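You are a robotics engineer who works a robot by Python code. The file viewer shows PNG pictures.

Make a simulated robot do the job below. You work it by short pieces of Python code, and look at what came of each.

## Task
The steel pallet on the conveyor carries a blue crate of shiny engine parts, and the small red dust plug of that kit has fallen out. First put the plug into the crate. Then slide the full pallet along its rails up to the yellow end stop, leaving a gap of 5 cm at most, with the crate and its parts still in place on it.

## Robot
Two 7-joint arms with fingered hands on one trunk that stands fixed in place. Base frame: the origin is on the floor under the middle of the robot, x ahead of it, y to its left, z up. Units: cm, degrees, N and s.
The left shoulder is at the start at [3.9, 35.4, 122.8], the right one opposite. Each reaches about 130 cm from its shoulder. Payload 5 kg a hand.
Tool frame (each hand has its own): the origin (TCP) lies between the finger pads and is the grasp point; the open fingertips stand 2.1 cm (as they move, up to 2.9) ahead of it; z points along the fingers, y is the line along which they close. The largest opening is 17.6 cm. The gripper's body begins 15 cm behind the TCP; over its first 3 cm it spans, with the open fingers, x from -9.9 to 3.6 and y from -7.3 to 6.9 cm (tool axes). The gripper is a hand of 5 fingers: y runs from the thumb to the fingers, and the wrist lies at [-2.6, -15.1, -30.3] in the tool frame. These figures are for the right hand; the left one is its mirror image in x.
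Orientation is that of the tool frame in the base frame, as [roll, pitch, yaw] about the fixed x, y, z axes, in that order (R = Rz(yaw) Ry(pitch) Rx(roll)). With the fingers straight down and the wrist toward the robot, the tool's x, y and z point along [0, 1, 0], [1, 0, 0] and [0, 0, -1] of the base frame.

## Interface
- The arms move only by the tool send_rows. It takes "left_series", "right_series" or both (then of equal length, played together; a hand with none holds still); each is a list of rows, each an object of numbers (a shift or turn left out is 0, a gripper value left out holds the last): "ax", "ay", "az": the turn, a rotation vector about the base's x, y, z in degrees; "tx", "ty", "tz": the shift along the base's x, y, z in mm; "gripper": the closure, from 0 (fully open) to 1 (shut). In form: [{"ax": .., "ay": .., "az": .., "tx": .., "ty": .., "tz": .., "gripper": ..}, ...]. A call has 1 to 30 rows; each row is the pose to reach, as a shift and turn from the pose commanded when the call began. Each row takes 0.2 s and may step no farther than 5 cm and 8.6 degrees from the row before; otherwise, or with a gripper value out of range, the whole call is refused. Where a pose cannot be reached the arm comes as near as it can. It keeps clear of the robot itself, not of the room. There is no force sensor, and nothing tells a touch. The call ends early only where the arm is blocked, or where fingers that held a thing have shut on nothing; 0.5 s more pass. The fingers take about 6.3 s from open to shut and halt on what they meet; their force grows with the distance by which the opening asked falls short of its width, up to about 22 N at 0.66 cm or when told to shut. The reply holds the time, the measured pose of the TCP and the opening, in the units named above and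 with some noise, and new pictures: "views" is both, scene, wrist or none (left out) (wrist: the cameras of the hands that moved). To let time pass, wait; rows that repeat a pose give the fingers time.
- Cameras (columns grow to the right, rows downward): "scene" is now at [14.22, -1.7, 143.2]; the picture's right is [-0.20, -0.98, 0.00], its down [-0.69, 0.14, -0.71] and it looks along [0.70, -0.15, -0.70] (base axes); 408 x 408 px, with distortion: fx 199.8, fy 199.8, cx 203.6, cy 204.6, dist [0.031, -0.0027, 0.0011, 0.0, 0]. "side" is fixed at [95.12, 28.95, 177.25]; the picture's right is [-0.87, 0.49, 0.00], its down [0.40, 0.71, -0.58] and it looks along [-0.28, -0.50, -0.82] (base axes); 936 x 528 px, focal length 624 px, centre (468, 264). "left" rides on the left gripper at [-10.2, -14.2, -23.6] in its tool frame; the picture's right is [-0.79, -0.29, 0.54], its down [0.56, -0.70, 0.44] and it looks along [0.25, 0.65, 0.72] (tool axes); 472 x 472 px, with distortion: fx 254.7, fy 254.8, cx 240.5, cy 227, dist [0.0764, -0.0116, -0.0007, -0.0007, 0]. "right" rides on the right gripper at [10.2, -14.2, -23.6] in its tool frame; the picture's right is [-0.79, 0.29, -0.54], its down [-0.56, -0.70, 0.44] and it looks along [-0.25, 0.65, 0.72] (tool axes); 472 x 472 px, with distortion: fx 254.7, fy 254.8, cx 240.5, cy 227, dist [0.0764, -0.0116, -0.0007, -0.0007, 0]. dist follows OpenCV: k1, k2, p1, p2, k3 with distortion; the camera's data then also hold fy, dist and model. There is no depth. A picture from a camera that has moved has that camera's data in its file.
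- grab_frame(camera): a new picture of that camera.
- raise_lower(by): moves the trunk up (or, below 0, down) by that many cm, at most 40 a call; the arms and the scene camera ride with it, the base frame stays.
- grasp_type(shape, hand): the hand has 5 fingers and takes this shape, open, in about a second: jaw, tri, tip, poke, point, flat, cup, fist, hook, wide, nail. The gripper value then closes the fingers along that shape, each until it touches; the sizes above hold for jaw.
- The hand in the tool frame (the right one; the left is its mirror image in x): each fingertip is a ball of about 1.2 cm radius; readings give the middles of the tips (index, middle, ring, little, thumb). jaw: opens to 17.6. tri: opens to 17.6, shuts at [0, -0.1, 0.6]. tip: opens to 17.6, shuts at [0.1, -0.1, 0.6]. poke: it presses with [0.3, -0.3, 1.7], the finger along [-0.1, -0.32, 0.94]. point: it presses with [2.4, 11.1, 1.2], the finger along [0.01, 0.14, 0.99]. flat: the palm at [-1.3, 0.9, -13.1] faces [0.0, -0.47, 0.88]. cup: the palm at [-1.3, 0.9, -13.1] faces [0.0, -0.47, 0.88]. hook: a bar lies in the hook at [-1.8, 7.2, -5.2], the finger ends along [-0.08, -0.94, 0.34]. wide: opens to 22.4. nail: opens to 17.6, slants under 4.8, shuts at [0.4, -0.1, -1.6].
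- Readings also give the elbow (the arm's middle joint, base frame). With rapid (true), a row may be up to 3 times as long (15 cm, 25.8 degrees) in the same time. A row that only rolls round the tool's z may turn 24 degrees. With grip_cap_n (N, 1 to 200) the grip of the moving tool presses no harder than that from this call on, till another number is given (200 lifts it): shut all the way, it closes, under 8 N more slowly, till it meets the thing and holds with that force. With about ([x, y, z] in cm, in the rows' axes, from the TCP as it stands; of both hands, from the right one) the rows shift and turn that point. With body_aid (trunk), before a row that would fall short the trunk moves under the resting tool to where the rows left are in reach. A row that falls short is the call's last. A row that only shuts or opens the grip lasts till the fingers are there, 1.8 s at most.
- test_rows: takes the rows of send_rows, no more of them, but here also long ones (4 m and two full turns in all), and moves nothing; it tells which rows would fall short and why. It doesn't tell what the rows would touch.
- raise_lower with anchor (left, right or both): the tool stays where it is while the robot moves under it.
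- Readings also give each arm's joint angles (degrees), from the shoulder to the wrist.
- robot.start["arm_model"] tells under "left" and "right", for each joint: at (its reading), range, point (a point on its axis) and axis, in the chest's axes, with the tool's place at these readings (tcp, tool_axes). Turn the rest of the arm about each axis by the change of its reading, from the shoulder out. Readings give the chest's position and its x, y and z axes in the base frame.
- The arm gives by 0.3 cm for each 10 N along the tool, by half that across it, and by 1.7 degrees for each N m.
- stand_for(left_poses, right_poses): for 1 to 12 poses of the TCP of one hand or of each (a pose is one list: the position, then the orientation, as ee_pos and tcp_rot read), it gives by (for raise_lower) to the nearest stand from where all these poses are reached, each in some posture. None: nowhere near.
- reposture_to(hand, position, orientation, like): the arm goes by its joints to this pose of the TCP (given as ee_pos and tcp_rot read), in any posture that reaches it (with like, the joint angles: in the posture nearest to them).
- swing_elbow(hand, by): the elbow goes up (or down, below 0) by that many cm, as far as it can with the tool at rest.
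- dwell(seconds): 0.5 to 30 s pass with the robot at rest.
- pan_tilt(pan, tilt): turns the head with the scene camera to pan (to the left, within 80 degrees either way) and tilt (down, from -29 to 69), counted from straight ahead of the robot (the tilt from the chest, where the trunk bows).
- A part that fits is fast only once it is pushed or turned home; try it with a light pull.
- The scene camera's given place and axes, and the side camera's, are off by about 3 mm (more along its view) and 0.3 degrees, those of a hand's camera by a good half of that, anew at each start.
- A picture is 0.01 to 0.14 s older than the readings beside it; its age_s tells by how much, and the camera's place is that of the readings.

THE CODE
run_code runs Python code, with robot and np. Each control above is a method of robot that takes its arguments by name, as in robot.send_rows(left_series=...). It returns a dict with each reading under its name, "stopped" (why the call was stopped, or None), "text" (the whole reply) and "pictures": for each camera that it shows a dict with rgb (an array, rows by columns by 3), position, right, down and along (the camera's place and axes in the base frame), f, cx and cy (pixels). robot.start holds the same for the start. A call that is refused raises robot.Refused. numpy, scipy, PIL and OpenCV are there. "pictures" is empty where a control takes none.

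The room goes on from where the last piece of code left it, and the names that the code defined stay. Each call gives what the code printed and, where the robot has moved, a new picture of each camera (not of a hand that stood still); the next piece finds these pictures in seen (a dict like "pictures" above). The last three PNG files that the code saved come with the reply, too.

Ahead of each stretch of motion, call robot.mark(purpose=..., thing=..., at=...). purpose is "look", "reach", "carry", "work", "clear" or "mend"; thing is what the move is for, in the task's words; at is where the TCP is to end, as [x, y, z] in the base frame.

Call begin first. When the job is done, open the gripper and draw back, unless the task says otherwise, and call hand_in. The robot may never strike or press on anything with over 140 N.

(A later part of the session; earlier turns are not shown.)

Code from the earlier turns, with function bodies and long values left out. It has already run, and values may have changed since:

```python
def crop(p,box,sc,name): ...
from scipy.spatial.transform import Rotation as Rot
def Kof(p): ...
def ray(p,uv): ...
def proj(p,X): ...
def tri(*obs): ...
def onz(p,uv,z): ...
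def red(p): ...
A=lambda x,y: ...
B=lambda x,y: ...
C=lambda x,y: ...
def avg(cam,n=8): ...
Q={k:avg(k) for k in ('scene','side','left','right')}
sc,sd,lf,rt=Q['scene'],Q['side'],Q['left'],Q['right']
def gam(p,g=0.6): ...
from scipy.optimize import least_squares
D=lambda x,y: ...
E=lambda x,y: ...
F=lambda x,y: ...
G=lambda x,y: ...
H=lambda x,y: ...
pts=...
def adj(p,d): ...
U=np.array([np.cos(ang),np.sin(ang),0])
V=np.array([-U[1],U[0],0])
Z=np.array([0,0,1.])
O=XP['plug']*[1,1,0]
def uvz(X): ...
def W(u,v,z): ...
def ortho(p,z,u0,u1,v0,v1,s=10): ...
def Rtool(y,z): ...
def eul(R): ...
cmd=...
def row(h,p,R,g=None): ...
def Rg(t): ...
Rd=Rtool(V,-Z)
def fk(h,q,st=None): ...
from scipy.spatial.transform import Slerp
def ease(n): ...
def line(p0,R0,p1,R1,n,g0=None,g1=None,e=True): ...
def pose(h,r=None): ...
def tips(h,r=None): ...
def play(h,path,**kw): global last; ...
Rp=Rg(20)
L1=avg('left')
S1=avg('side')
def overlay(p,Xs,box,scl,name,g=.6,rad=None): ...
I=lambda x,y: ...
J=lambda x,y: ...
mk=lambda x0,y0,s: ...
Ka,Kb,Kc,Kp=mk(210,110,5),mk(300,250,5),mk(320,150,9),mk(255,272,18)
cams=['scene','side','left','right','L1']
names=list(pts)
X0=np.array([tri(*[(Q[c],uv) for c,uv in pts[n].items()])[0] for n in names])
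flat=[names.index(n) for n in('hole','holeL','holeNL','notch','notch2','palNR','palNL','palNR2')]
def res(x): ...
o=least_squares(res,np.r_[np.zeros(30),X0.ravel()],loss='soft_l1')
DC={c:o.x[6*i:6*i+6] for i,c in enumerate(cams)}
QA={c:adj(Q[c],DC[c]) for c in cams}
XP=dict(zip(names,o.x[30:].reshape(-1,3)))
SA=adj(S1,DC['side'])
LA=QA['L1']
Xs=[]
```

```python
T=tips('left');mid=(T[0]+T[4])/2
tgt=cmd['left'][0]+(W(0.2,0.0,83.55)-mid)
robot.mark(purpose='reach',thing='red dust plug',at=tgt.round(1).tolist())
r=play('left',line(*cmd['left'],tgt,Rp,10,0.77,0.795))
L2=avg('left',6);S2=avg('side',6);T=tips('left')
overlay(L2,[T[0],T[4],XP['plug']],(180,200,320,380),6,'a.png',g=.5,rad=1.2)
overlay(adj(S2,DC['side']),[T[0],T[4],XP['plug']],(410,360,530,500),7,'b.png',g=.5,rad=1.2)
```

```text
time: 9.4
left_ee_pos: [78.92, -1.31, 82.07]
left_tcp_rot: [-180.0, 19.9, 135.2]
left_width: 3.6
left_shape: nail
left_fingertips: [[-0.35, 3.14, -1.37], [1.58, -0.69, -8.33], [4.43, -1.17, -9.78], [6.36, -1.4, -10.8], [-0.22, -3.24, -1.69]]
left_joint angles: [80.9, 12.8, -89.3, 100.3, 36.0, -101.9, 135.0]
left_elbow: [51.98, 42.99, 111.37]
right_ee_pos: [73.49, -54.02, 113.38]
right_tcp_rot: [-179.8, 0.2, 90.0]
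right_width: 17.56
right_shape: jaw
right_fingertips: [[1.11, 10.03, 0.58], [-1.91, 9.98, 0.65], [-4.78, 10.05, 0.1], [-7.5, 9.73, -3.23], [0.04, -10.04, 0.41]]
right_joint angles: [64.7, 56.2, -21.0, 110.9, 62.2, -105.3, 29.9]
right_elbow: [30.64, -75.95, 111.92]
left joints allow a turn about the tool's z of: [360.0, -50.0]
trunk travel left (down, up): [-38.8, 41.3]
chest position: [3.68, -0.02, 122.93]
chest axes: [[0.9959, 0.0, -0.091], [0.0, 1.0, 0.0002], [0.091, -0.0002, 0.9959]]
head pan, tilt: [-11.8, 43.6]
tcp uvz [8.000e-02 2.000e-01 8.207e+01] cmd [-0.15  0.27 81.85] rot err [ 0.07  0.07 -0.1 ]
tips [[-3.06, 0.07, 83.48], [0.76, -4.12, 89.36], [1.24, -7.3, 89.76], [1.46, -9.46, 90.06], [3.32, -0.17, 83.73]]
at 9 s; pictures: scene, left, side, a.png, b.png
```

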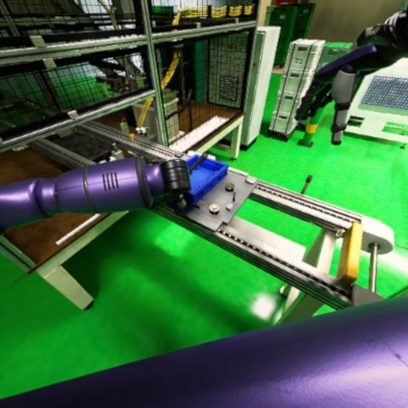

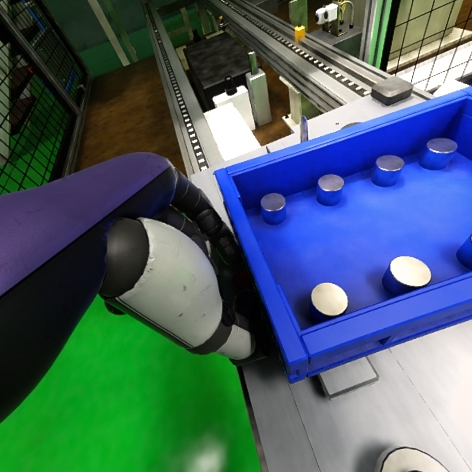

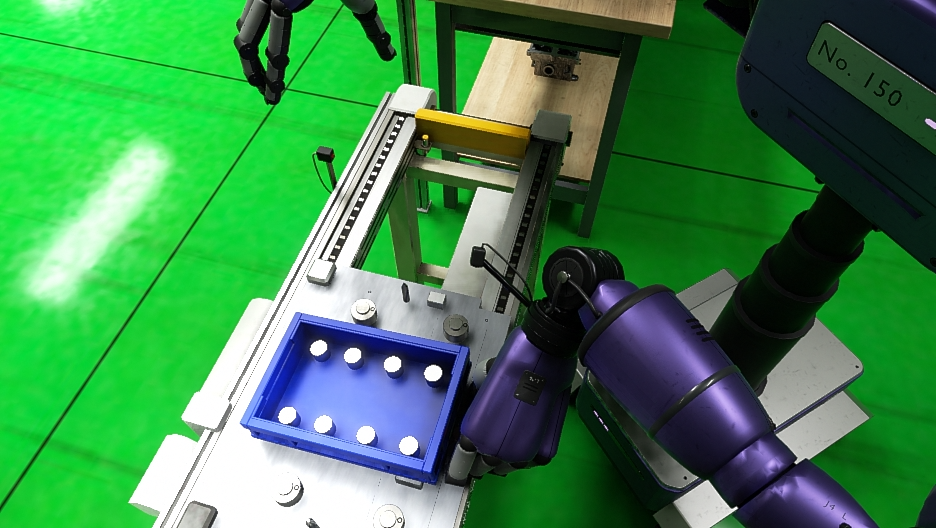

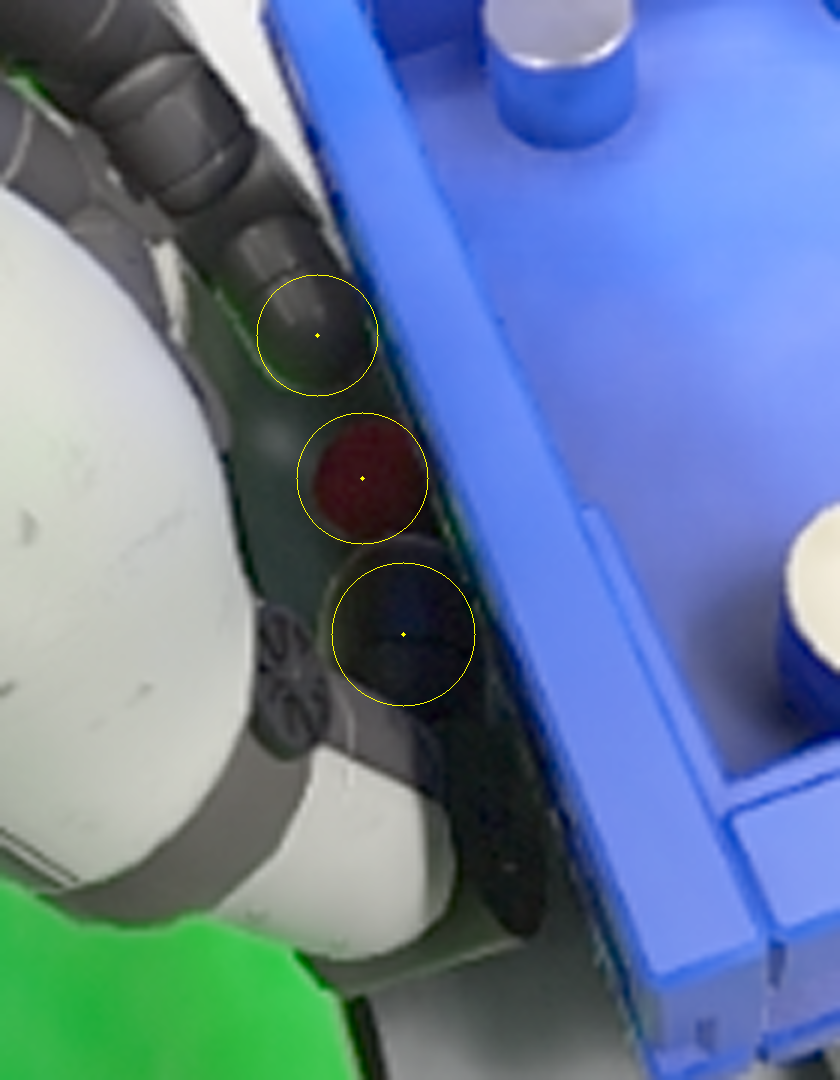

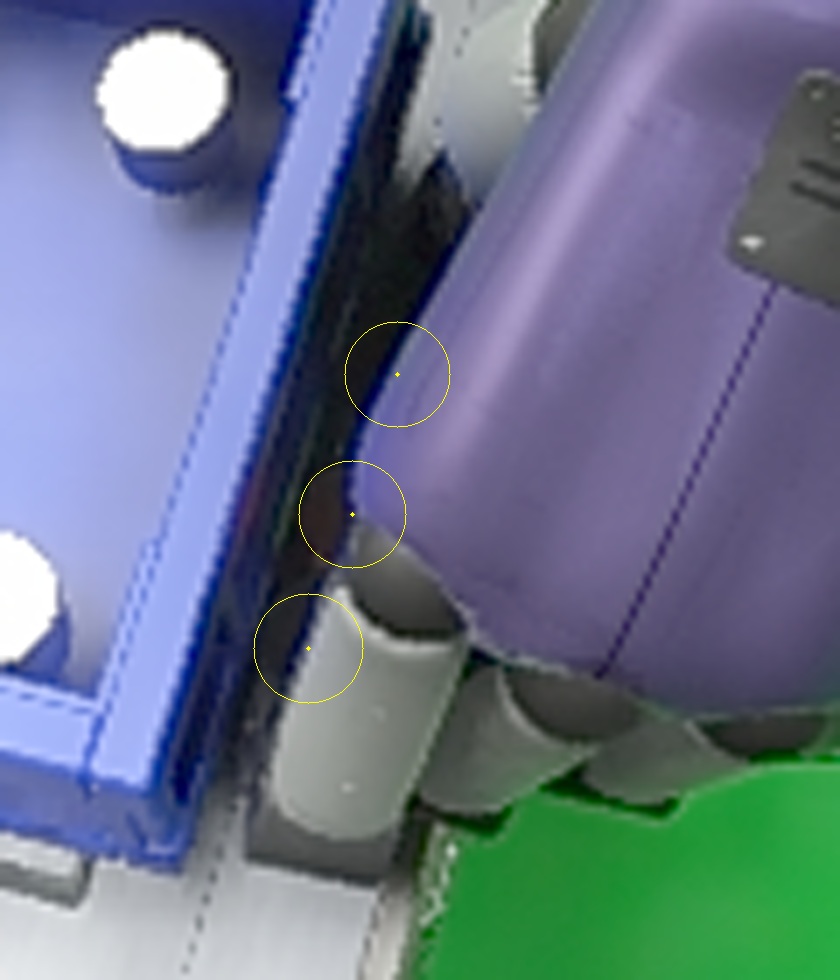

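```python
tgt=cmd['left'][0]+0.18*V-0.42*Z
robot.mark(purpose='reach',thing='red dust plug',at=tgt.round(1).tolist())
path=line(*cmd['left'],tgt,Rp,2)+[(tgt,Rp,1.0),(tgt,Rp,1.0),(tgt,Rp,1.0)]
r=play('left',path,grip_cap_n=5)
L3=avg('left',6);T=tips('left')
overlay(L3,[T[0],T[4],XP['plug']],(180,200,320,380),6,'a.png',g=.5,rad=1.2)
```

```text
time: 12.0
left_ee_pos: [79.04, -1.35, 81.77]
left_tcp_rot: [-180.0, 19.9, 135.2]
left_width: 1.72
left_shape: nail
left_fingertips: [[-0.43, 2.0, -1.57], [1.57, -0.64, -9.82], [4.35, -1.13, -11.04], [6.29, -1.07, -12.03], [-0.32, -2.55, -1.7]]
left_joint angles: [80.6, 12.6, -89.4, 99.8, 35.7, -101.6, 135.0]
left_elbow: [51.97, 42.63, 111.02]
right_ee_pos: [73.48, -54.01, 113.39]
right_tcp_rot: [-179.8, 0.2, 90.0]
right_width: 17.56
right_shape: jaw
right_fingertips: [[1.11, 10.03, 0.58], [-1.91, 9.98, 0.65], [-4.78, 10.05, 0.1], [-7.5, 9.73, -3.23], [0.04, -10.04, 0.41]]
right_joint angles: [64.7, 56.2, -21.0, 111.0, 62.2, -105.3, 29.9]
right_elbow: [30.64, -75.95, 111.92]
left joints allow a turn about the tool's z of: [360.0, -50.0]
trunk travel left (down, up): [-38.8, 41.3]
chest position: [3.67, -0.02, 122.93]
chest axes: [[0.9959, 0.0, -0.0909], [0.0, 1.0, 0.0001], [0.0909, -0.0001, 0.9959]]
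head pan, tilt: [-11.8, 43.6]
tcp uvz [2.000e-02 3.100e-01 8.177e+01] cmd [-0.15  0.45 81.43] rot err [ 0.07  0.07 -0.1 ]
tips [[-1.98, 0.19, 83.39], [0.66, -4.51, 90.47], [1.14, -7.54, 90.67], [1.08, -9.7, 90.94], [2.57, 0.03, 83.48]]
at 12 s; pictures: scene, left, side, a.png
```

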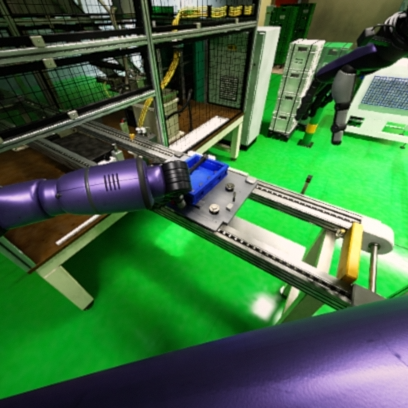

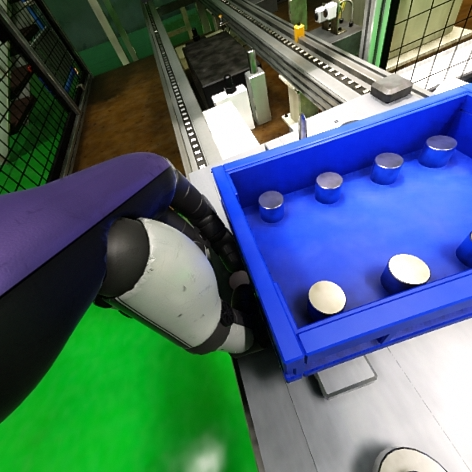

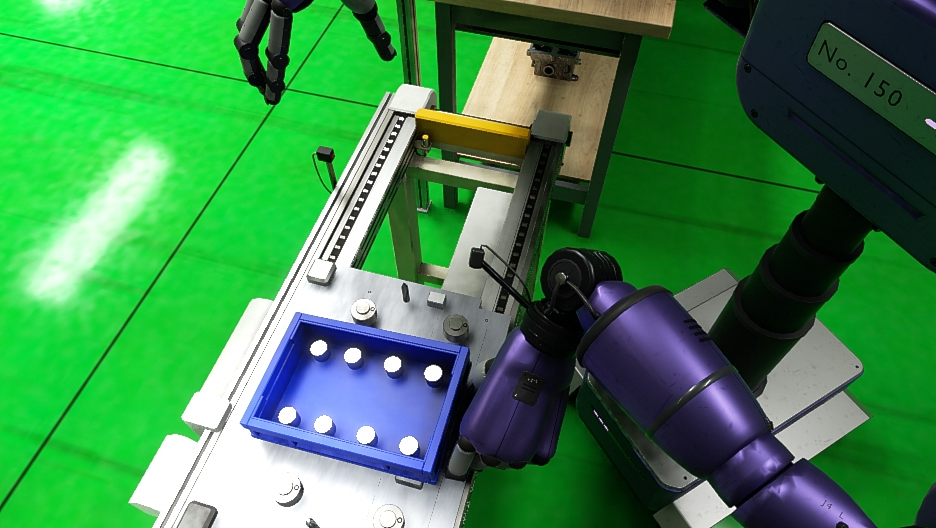

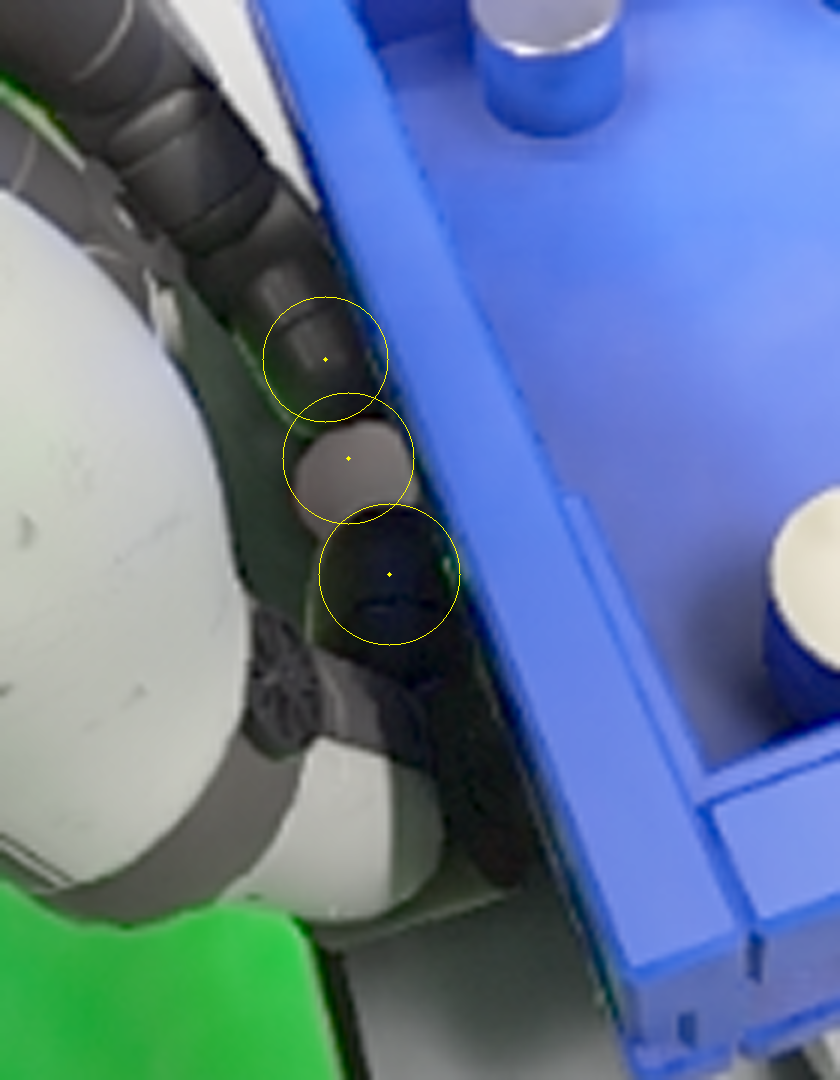

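```python
p0=cmd['left'][0].copy()
robot.mark(purpose='carry',thing='red dust plug',at=W(1.5,15,84.5).round(1).tolist())
dz=[.5,1.2,2.0,3.0,4.4,6.0,7.8,9.6,11.0,12.0];dv=[-.45,-1.0,-1.4,-1.8,-2.2,-2.5,-2.7,-2.7,-2.5,-2.1]
r=play('left',[(p0+a*Z+b*V,Rp,None) for a,b in zip(dz,dv)])
L4=avg('left',6);S4=avg('side',6);T=tips('left')
overlay(L4,[T[0],T[4]],(190,220,300,340),8,'a.png',g=.6)
overlay(adj(S4,DC['side']),[T[0],T[4]],(420,350,540,490),7,'b.png',g=.6)
```

```text
time: 15.0
left_ee_pos: [77.61, -0.05, 93.63]
left_tcp_rot: [-179.9, 19.9, 135.3]
left_width: 0.96
left_shape: nail
left_fingertips: [[-0.55, 1.52, -1.38], [1.52, -0.43, -9.97], [4.42, -0.85, -11.24], [6.38, -1.13, -12.11], [-0.21, -2.32, -1.72]]
left_joint angles: [90.1, 14.5, -86.3, 105.5, 46.0, -106.8, 135.2]
left_elbow: [52.98, 44.37, 119.12]
right_ee_pos: [73.5, -54.01, 113.39]
right_tcp_rot: [-179.8, 0.2, 90.0]
right_width: 17.56
right_shape: jaw
right_fingertips: [[1.11, 10.03, 0.58], [-1.91, 9.98, 0.65], [-4.78, 10.05, 0.1], [-7.5, 9.73, -3.23], [0.04, -10.04, 0.41]]
right_joint angles: [64.9, 56.2, -21.0, 110.9, 62.2, -105.3, 29.9]
right_elbow: [30.68, -76.32, 111.55]
left joints allow a turn about the tool's z of: [120.0, -50.0]
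trunk travel left (down, up): [-38.8, 41.3]
chest position: [3.71, -0.01, 122.75]
chest axes: [[0.9958, 0.0, -0.0915], [0.0, 1.0, 0.0001], [0.0915, -0.0001, 0.9958]]
head pan, tilt: [-11.8, 43.6]
tcp uvz [ 0.11 -1.62 93.63] cmd [-0.15 -1.65 93.43] rot err [ 0.    0.14 -0.03]
tips [[-1.42, -1.57, 95.11], [0.52, -6.44, 102.49], [0.94, -9.6, 102.7], [1.21, -11.74, 102.85], [2.42, -2.01, 95.32]]
at 15 s; pictures: scene, left, side, a.png, b.png
```

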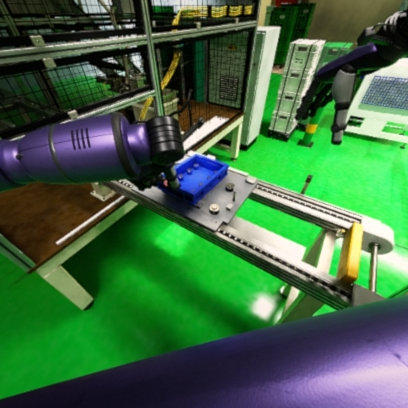

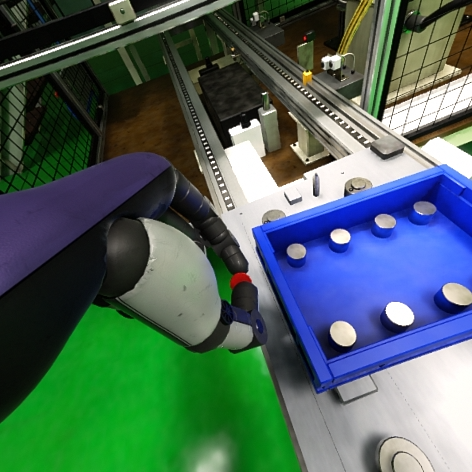

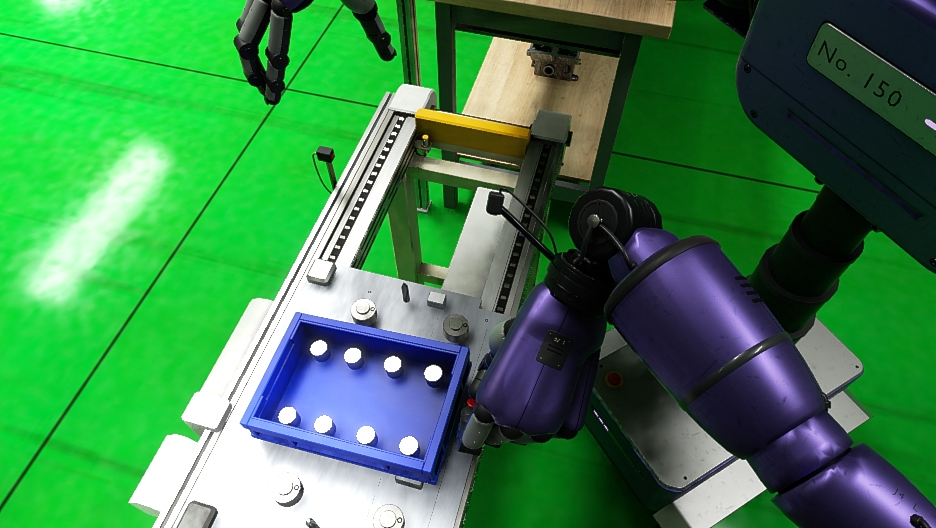

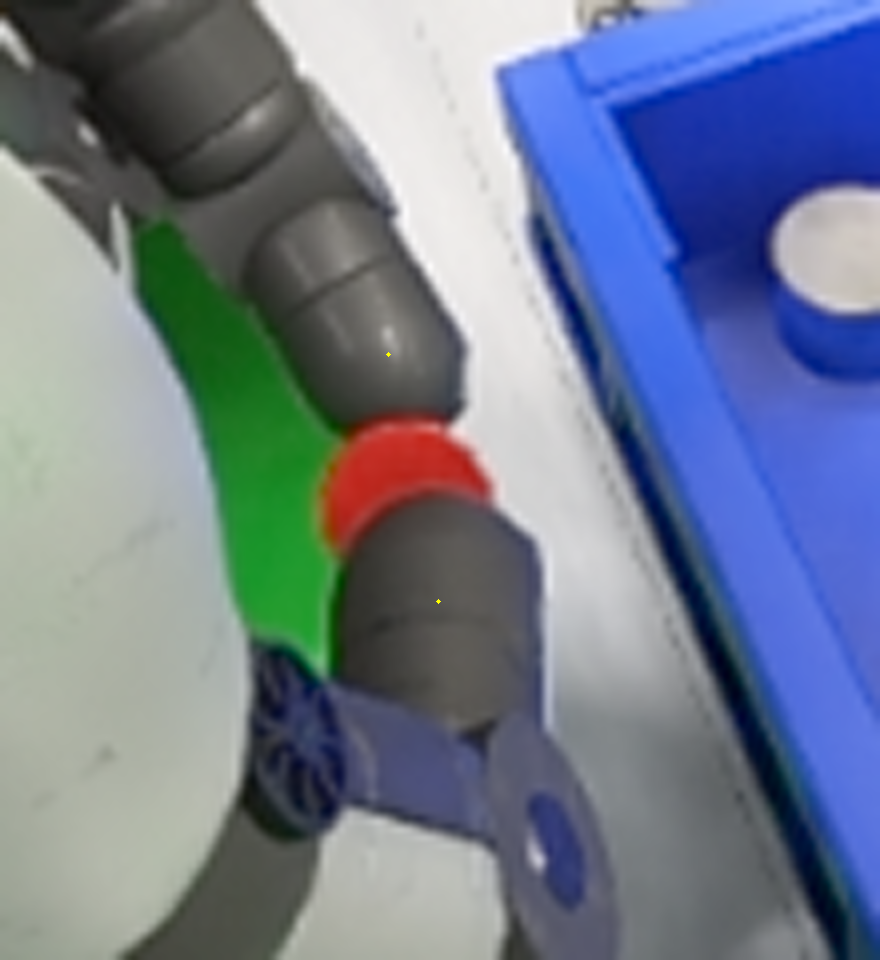

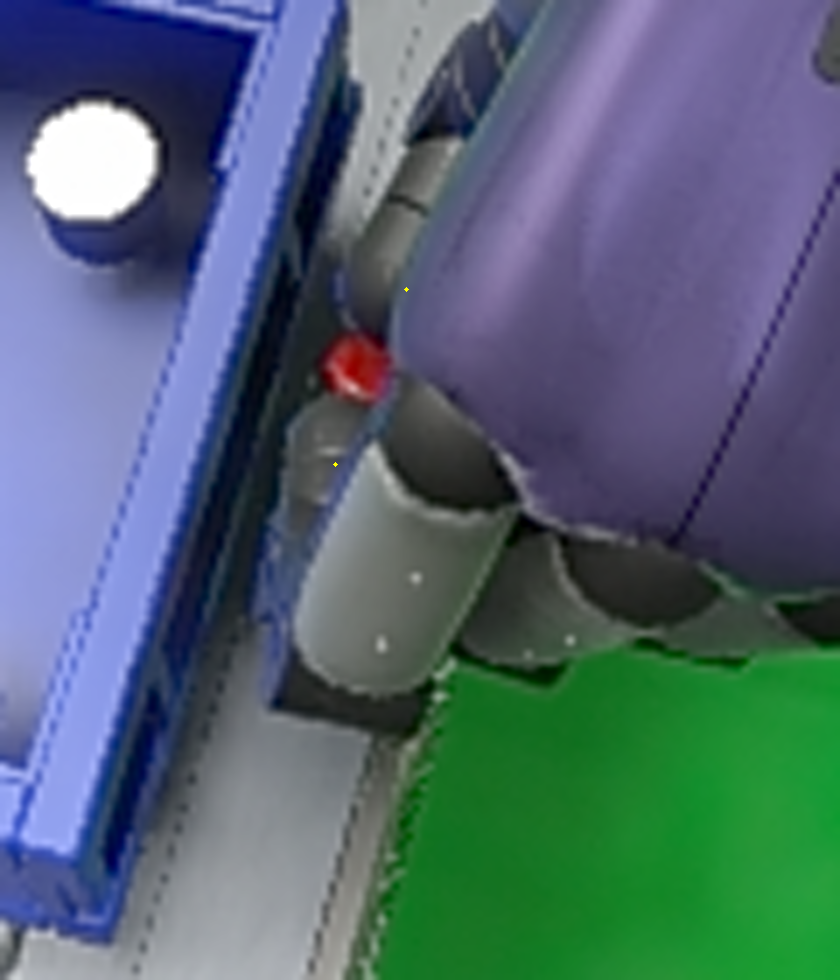

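```python
# part height from the lower front edge of the parts in L1
for n,uv in (('p3',Ka(700,632)),('p4',Ka(473,709)),('p2',Ka(937,551))):
    c=XP[n];best=[]
    nrm=(Z+0.085*V)/np.linalg.norm(Z+0.085*V);vv=np.cross(nrm,U)
    for h in np.arange(1.5,3.5,.05):
        ring=np.array([c-h*nrm+1.5*(np.cos(a)*U+np.sin(a)*vv) for a in np.linspace(0,6.28,60)])
        best.append((abs(proj(LA,ring)[:,1].max()-uv[1]),h))
    ring=np.array([c+1.5*(np.cos(a)*U+np.sin(a)*vv) for a in np.linspace(0,6.28,60)])
    print(n,min(best),np.ptp(proj(LA,ring),axis=0)*5)
from scipy.interpolate import PchipInterpolator
def spline(h,ts,ps,R1,rs,n,gs=None):
    # ts knots 0..1, ps positions (first = current), rs rotation fractions at the knots
    f=PchipInterpolator(ts,np.array([uvz(p) for p in ps]));fr=PchipInterpolator(ts,rs)
    sl=Slerp([0,1],Rot.concatenate([cmd[h][1],R1]))
    t=np.arange(1,n+1)/n;t=.5*t+.5*t*t*(3-2*t)
    return [(W(*f(x)),sl(float(np.clip(fr(x),0,1))),None if gs is None else float(np.interp(x,ts,gs))) for x in t]
pathC=spline('left',[0,.25,.6,.85,1],[cmd['left'][0],W(.5,6,95),W(1.2,13,94.8),W(1.5,15.3,93),W(1.5,15.5,90.5)],Rd,[0,.25,.75,1,1],20)
print([uvz(p[0]).tolist() for p in pathC])
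print(robot.test_rows(left_series=[row('left',*s) for s in pathC]+[row('left',W(1.5,15.5,84.5),Rd)])['text'])
```

```text
p3 (np.float64(0.023070697151325703), np.float64(2.1500000000000004)) [121.47652361  82.9469289 ]
p4 (np.float64(0.033798677334772265), np.float64(2.1000000000000005)) [115.12348336  87.54519551]
p2 (np.float64(0.031656382298336894), np.float64(2.0500000000000007)) [130.35529133  78.82297898]
[[-0.07, -0.66, 93.69], [0.03, 0.54, 94.01], [0.14, 1.89, 94.35], [0.26, 3.33, 94.68], [0.39, 4.79, 94.92], [0.52, 6.2, 95.0], [0.65, 7.59, 94.99], [0.78, 8.97, 94.97], [0.91, 10.29, 94.94], [1.03, 11.48, 94.9], [1.14, 12.49, 94.84], [1.24, 13.3, 94.75], [1.33, 14.02, 94.48], [1.42, 14.63, 94.05], [1.48, 15.07, 93.54], [1.5, 15.3, 93.02], [1.5, 15.39, 92.43], [1.5, 15.46, 91.74], [1.5, 15.49, 91.07], [1.5, 15.5, 90.5]]
every row is in reach
left fingertips at the last pose, as now bent (base frame): [[89.4, -14.6, 86.0], [89.4, -11.8, 94.6], [91.2, -9.5, 95.9], [92.4, -7.9, 96.8], [86.9, -11.9, 86.3]]
at 15 s; pictures: scene, side
```

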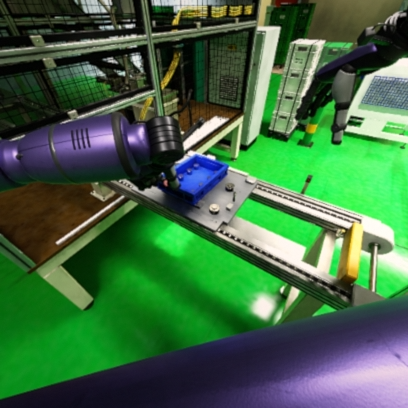

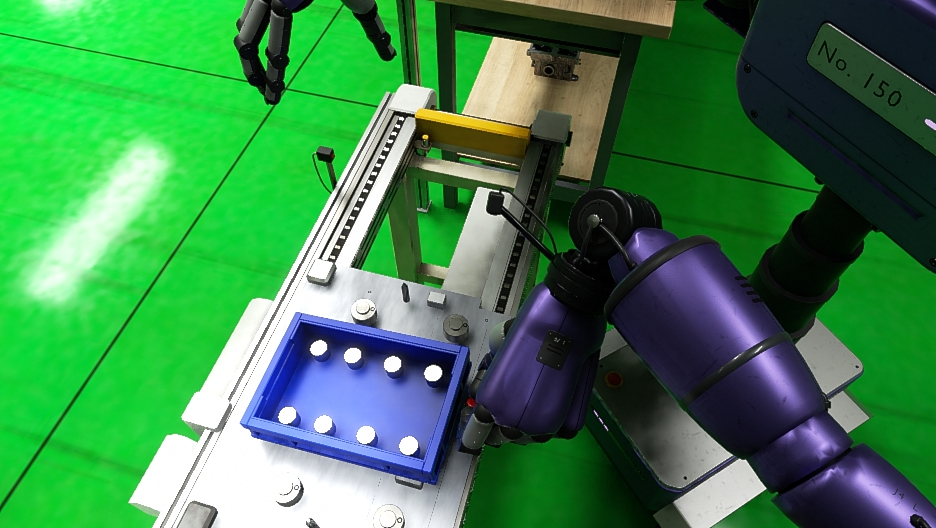

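```python
end=W(0.6,15.5,84.7)
pathC=spline('left',[0,.2,.45,.64,.8,1],[cmd['left'][0],W(.2,6,95),W(.5,13,94.8),W(.6,15.3,92.5),W(.6,15.5,88.2),end],Rd,[0,.25,.75,1,1,1],27)
robot.mark(purpose='carry',thing='red dust plug',at=end.round(1).tolist())
r=play('left',pathC)
L5=avg('left',4);S5=avg('side',4);T=tips('left')
overlay(L5,[T[0],T[4]],(150,180,350,400),5,'a.png',g=.6)
```

```text
Traceback (most recent call last):
  File "code16", line 5, in <module>
    r=play('left',pathC)
  File "code7", line 15, in play
    r=robot.send_rows(**{h+'_series':[row(h,*s) for s in path]},**kw)
Refused: row 10 steps farther than a row can; nothing moved
at 15 s; pictures: scene, side
```

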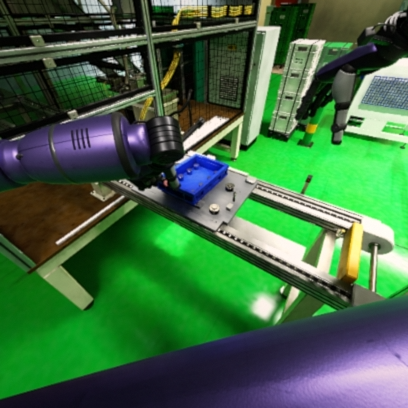

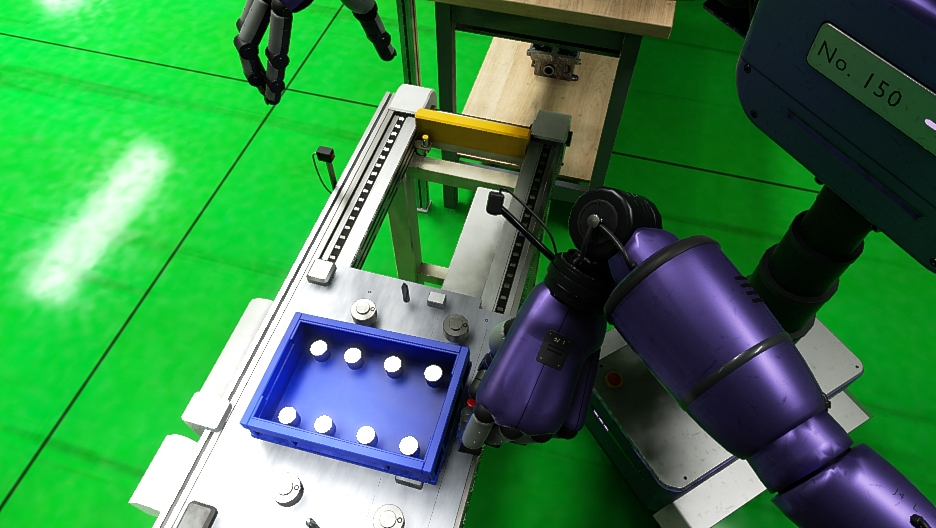

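```python
def steps(h,path):
    ps=[cmd[h]]+list(path)
    return max(np.linalg.norm(b[0]-a[0]) for a,b in zip(ps,ps[1:])),max(np.degrees((b[1]*a[1].inv()).magnitude()) for a,b in zip(ps,ps[1:]))
pathC=spline('left',[0,.2,.47,.68,.83,1],[cmd['left'][0],W(.2,6,95),W(.5,13,94.8),W(.6,15.3,92.2),W(.6,15.5,88.2),end],Rd,[0,.3,.75,1,1,1],30)
print(steps('left',pathC))
robot.mark(purpose='carry',thing='red dust plug',at=end.round(1).tolist())
r=play('left',pathC)
L5=avg('left',4);S5=avg('side',4);T=tips('left')
overlay(L5,[T[0],T[4]],(150,180,350,400),5,'a.png',g=.6)
```

```text
(np.float64(1.1665556052907522), np.float64(6.422196179683409))
time: 22.2
left_ee_pos: [89.28, -12.5, 84.83]
left_tcp_rot: [179.9, -0.1, 45.3]
left_width: 0.91
left_shape: nail
left_fingertips: [[-0.53, 1.62, -1.41], [1.52, -0.43, -9.97], [4.42, -0.85, -11.24], [6.38, -1.13, -12.11], [-0.39, -2.2, -1.71]]
left_joint angles: [88.8, 8.1, -89.2, 69.7, 71.2, -52.6, 21.6]
left_elbow: [54.02, 38.69, 117.86]
right_ee_pos: [73.49, -54.01, 113.39]
right_tcp_rot: [-179.8, 0.2, 90.0]
right_width: 17.56
right_shape: jaw
right_fingertips: [[1.11, 10.03, 0.58], [-1.91, 9.98, 0.65], [-4.78, 10.05, 0.1], [-7.5, 9.73, -3.23], [0.04, -10.04, 0.41]]
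right_joint angles: [64.6, 56.3, -21.0, 111.0, 62.2, -105.2, 29.9]
right_elbow: [30.98, -76.4, 111.64]
left joints allow a turn about the tool's z of: [50.0, -90.0]
trunk travel left (down, up): [-38.8, 41.3]
chest position: [3.66, -0.04, 123.0]
chest axes: [[0.9959, 0.0, -0.0908], [0.0, 1.0, 0.0001], [0.0908, -0.0001, 0.9959]]
head pan, tilt: [-11.8, 43.6]
tcp uvz [ 0.75 15.44 84.83] cmd [ 0.6 15.5 84.7] rot err [ 0.   -0.14 -0.  ]
tips [[1.28, 17.05, 86.24], [-0.76, 14.99, 94.8], [-3.65, 14.57, 96.08], [-5.61, 14.28, 96.95], [1.14, 13.23, 86.54]]
at 22 s; pictures: scene, left, side, a.png
```

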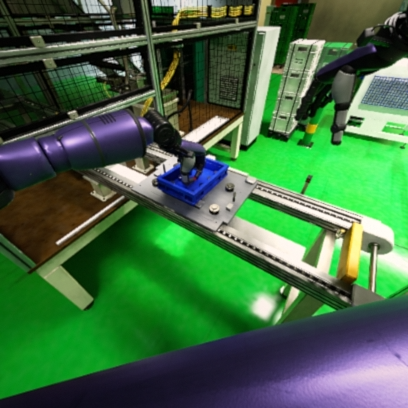

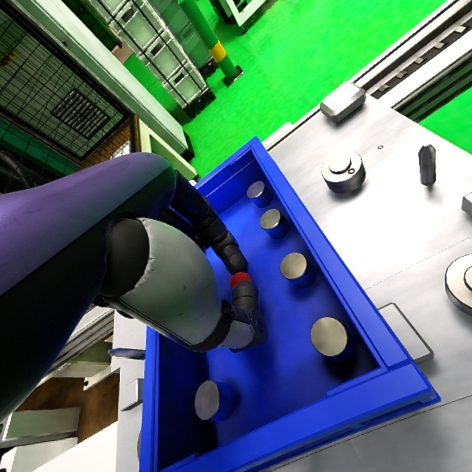

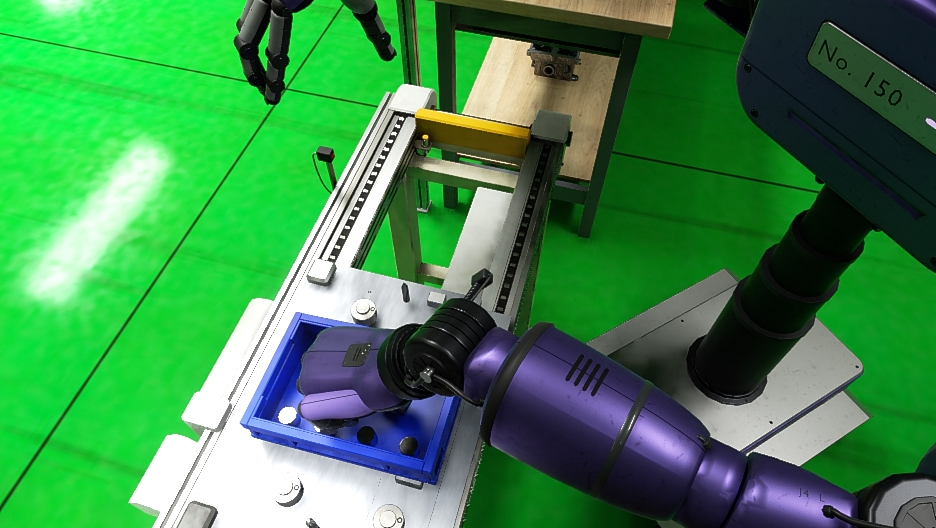

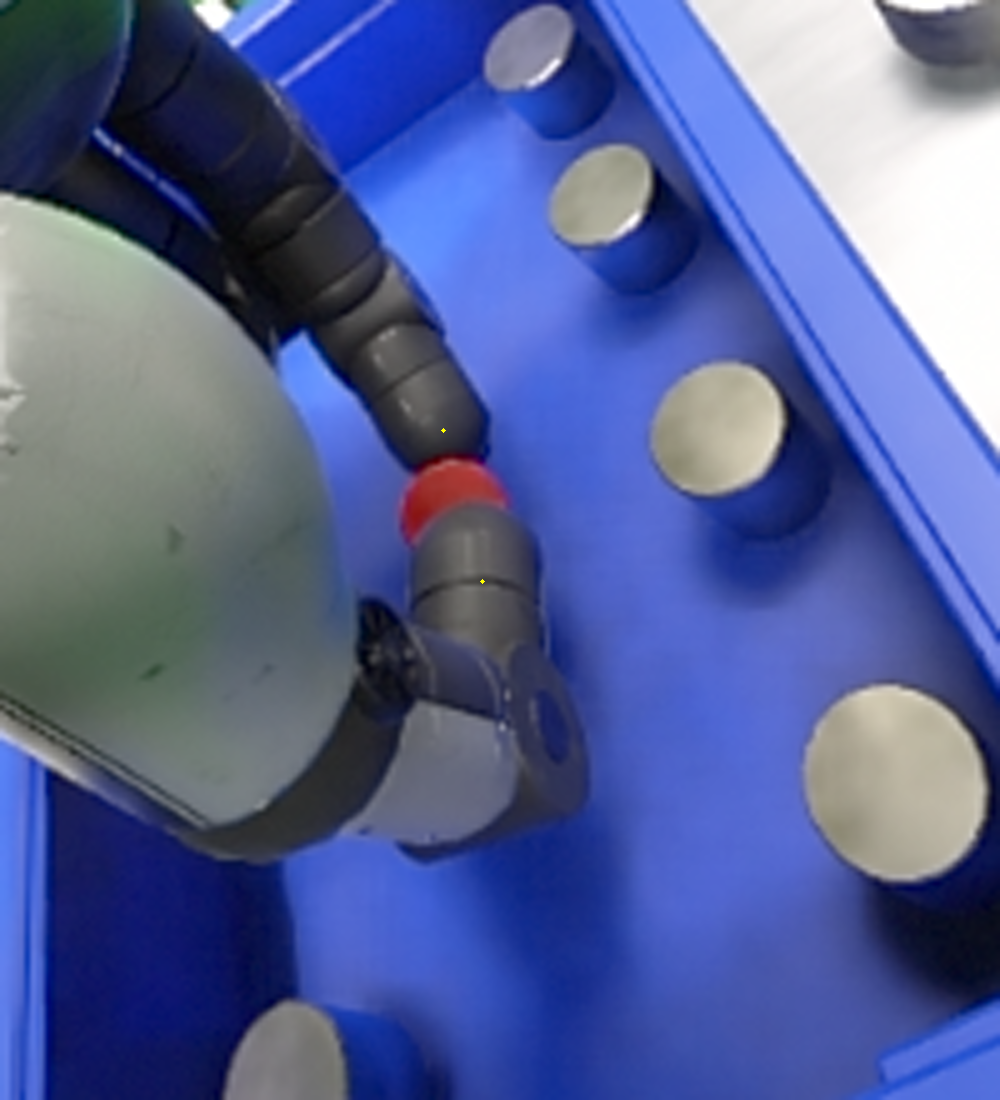

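```python
p0=cmd['left'][0].copy();up=W(-0.5,15.3,96.5)
robot.mark(purpose='clear',thing='red dust plug',at=up.round(1).tolist())
path=[(p0,Rd,0.81)]+spline('left',[0,.5,1],[p0,p0+6*Z,up],Rd,[0,.5,1],8)
r=play('left',path)
L6=avg('left',4);S6=avg('side',4)
overlay(L6,[],(150,150,400,430),4,'a.png',g=.7)
```

```text
time: 25.4
left_ee_pos: [89.96, -11.68, 96.73]
left_tcp_rot: [179.9, -0.1, 45.3]
left_width: 3.33
left_shape: nail
left_fingertips: [[-0.24, 3.03, -1.42], [1.49, -0.74, -8.3], [4.33, -1.32, -9.72], [6.38, -1.4, -10.82], [-0.3, -3.13, -1.67]]
left_joint angles: [96.0, 8.6, -85.9, 69.8, 77.6, -58.8, 19.2]
left_elbow: [53.45, 39.18, 124.36]
right_ee_pos: [73.48, -54.0, 113.4]
right_tcp_rot: [-179.8, 0.2, 90.0]
right_width: 17.56
right_shape: jaw
right_fingertips: [[1.11, 10.03, 0.58], [-1.91, 9.98, 0.65], [-4.78, 10.05, 0.1], [-7.5, 9.73, -3.23], [0.04, -10.04, 0.41]]
right_joint angles: [64.8, 56.2, -21.0, 111.0, 62.2, -105.3, 29.9]
right_elbow: [30.68, -76.17, 111.56]
left joints allow a turn about the tool's z of: [50.0, -90.0]
trunk travel left (down, up): [-38.8, 41.3]
chest position: [3.78, -0.01, 122.89]
chest axes: [[0.9958, 0.0, -0.0912], [0.0, 1.0, 0.0], [0.0912, 0.0, 0.9958]]
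head pan, tilt: [-11.8, 43.6]
tcp uvz [-0.31 15.34 96.73] cmd [-0.5 15.3 96.5] rot err [ 0.   -0.14 -0.  ]
tips [[-0.07, 18.37, 98.15], [-1.79, 14.59, 105.03], [-4.63, 14.01, 106.46], [-6.68, 13.92, 107.56], [-0.01, 12.21, 98.39]]
at 25 s; pictures: scene, left, side, a.png
```

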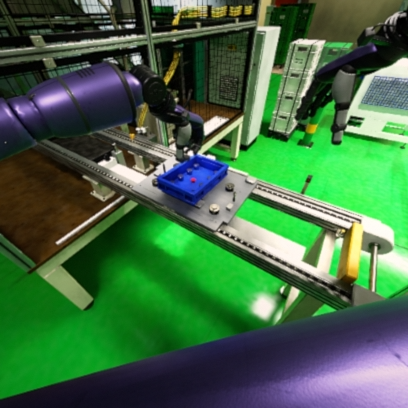

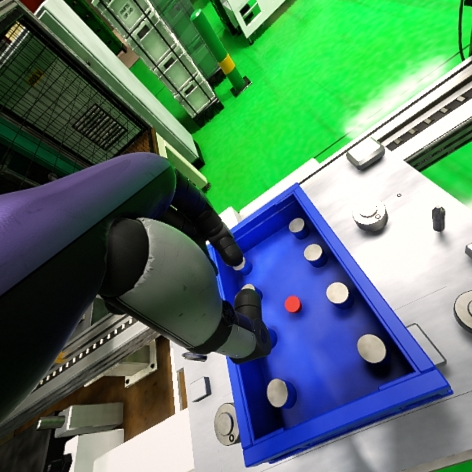

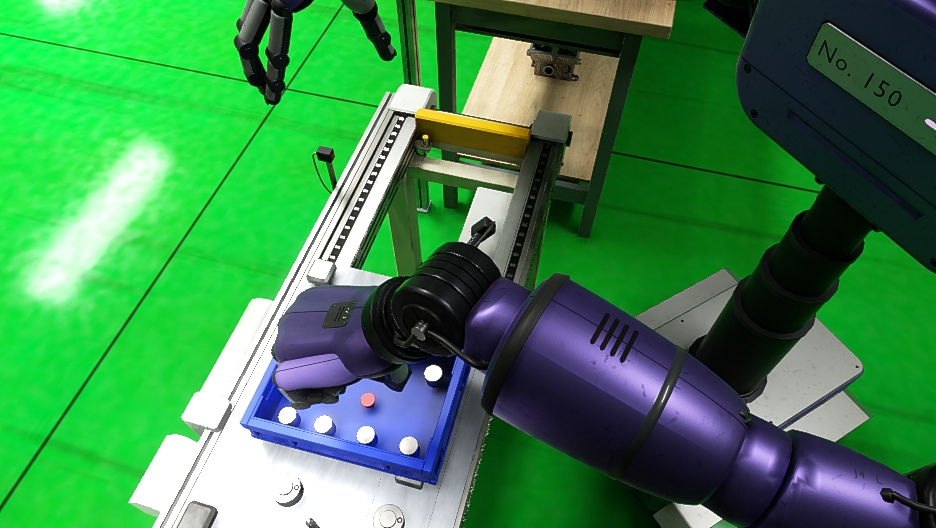

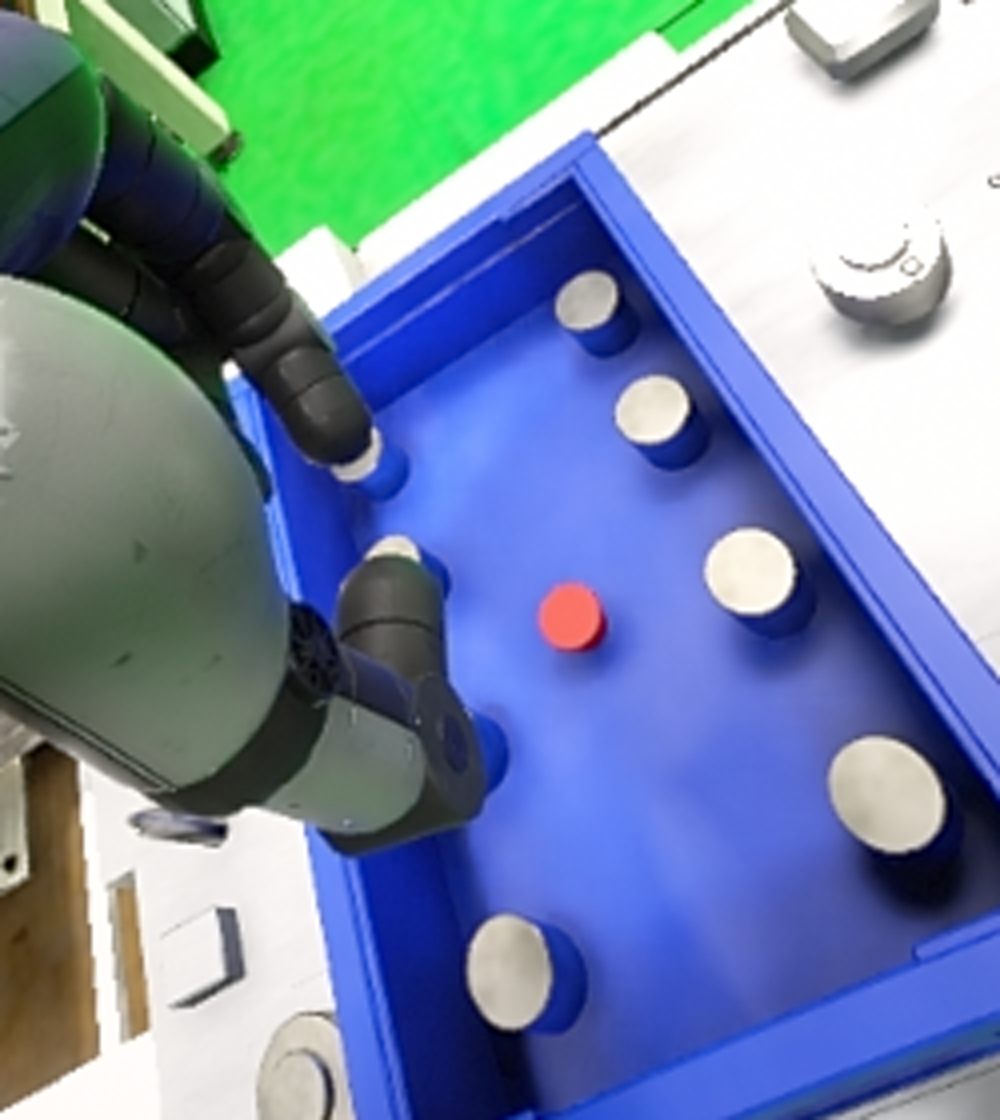

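```python
Rh=Rtool(-U,-Z)
seq=[(W(-22,13.3,90),Rh),(W(-22,13.3,79.2),Rh)]+[(W(u,13.3,79.2),Rh) for u in (-10,0,10,21)]+[(W(17,13.3,98),Rh)]
print(robot.test_rows(left_series=[row('left',*s) for s in seq])['text'])
# plate thickness from the notch side face (v=16.7)
o_,d_=ray(QA['left'],Kc(200,430));t=(16.7-(o_-O)@V)/(d_@V);print('notch bottom',uvz(o_+t*d_))
print('rail corner',uvz(tri((QA['side'],F(428,188)),(QA['scene'],A(975,400)))[0]))
crop(gam(L6,1.0),(130,330,260,472),7,'a.png')
crop(gam(lf,2.5),(325,175,365,225),16,'b.png')
```

```text
left hand would fall short: row 6, 7 (row 6: joint 2 at its end (1 is at the shoulder); short by 5.3 cm and 0.0 degrees; no clear posture reaches the last pose from here; it does with the tool turned by [0.0, -15.0, 0.0] degrees about the base axes; with body_aid the robot looks for a place from which the rows are in reach)
left fingertips at the last pose, as now bent (base frame): [[78.5, -20.8, 99.5], [74.6, -22.1, 106.4], [72.2, -20.6, 107.9], [70.7, -19.2, 109.0], [74.2, -25.1, 99.7]]
notch bottom [-24.62  16.7   80.13]
rail corner [66.79 30.92 82.78]
at 25 s; pictures: scene, side, a.png, b.png
```

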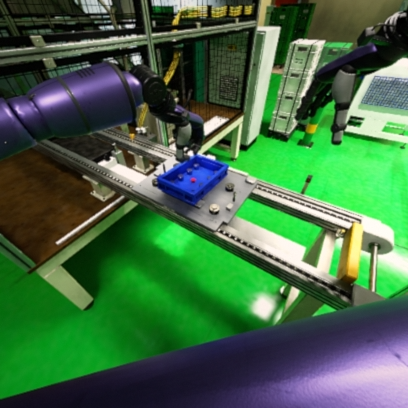

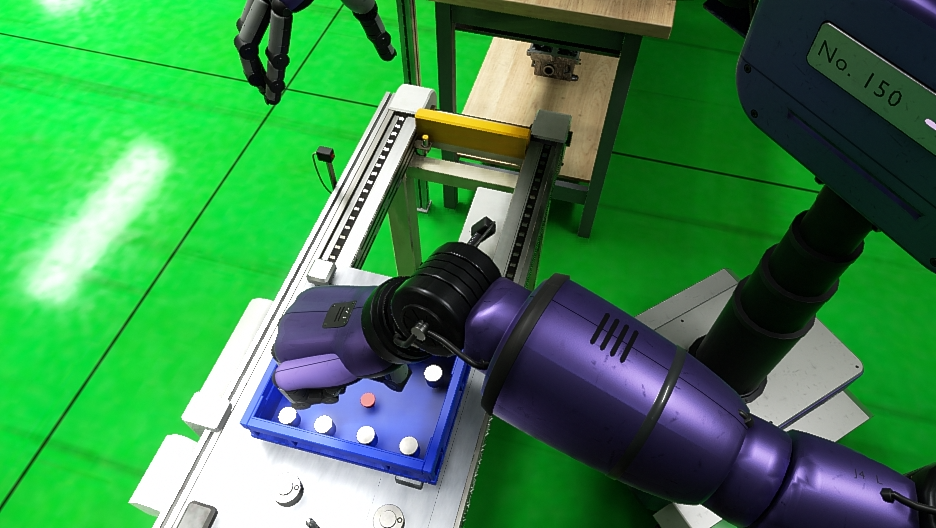

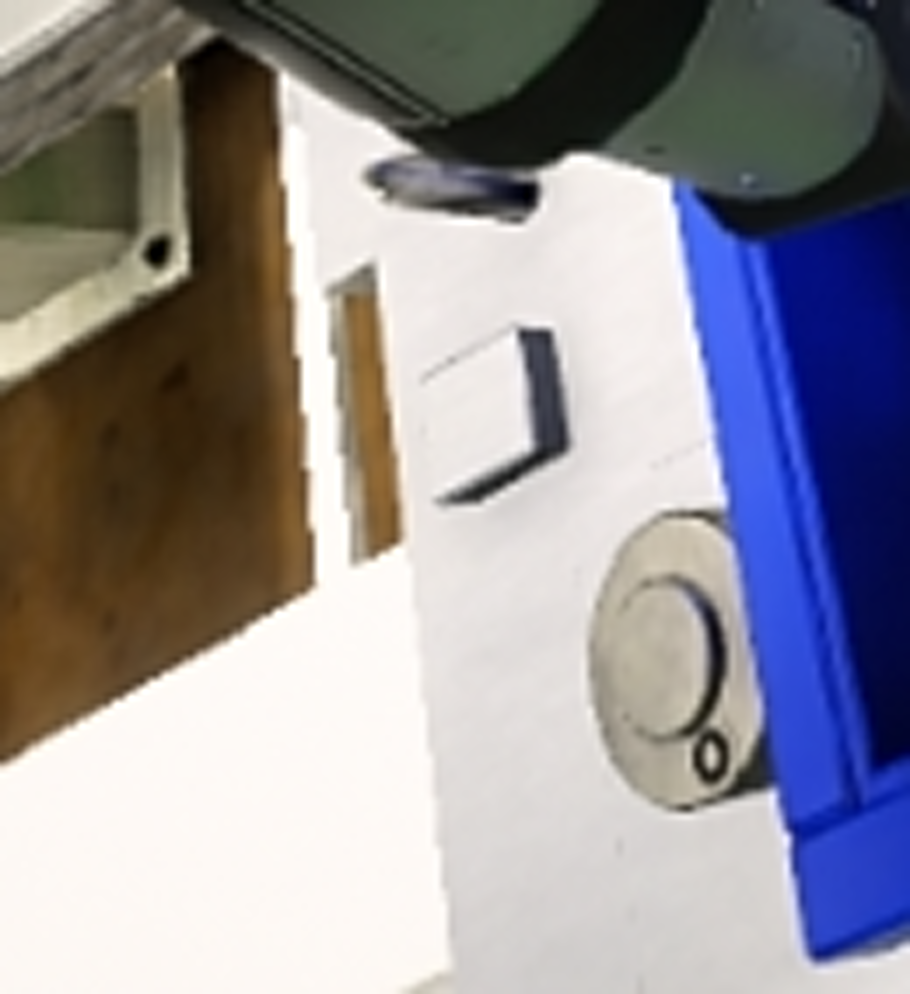

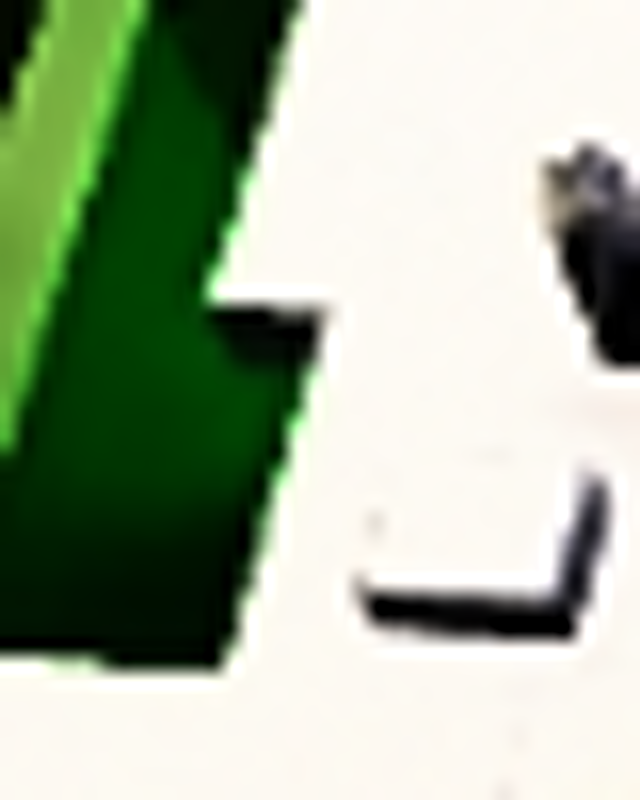

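```python
def Rhk(a,b): # a: wrist leans back (-u), b: wrist leans toward the robot (-v)
    R=Rg(b);return R*Rot.from_euler('x',a,degrees=True)
tp=np.array([1.9,5,-2.])
for a,b in ((0,10),(10,0),(10,10),(0,15),(15,10),(10,15)):
    R=Rhk(a,b);off=R.apply(tp)
    seq=[(W(-27,11,92)-off,R)]+[(W(u,11,81)-off,R) for u in (-27,-10,5,15,17,20,23)]
    print(a,b,'wrist rel',uvz(O+R.apply([2.6,-15.1,-30.3])-off),robot.test_rows(left_series=[row('left',*s) for s in seq])['text'].split('\n')[0][:140])
```

```text
0 10 wrist rel [20.1  -5.6  27.75] left hand would fall short: row 7, 8 (row 7: the arm would meet the robot's body; short by 0.5 cm and 0.0 degrees; no clear posture reaches 
10 0 wrist rel [14.88 -0.7  31.36] left hand would fall short: row 1, 2, 7, 8 (row 1: the arm is stretched; short by 0.7 cm and 3.0 degrees; no clear posture reaches the last 
10 10 wrist rel [14.88 -6.14 30.76] every row is in reach
0 15 wrist rel [20.1  -8.   27.15] left hand would fall short: row 8 (row 8: the arm would meet the robot's body; short by 0.7 cm and 0.0 degrees; no clear posture reaches the
15 10 wrist rel [12.09 -6.34 31.92] every row is in reach
10 15 wrist rel [14.88 -8.79 30.11] every row is in reach
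at 25 s; pictures: scene, side
```

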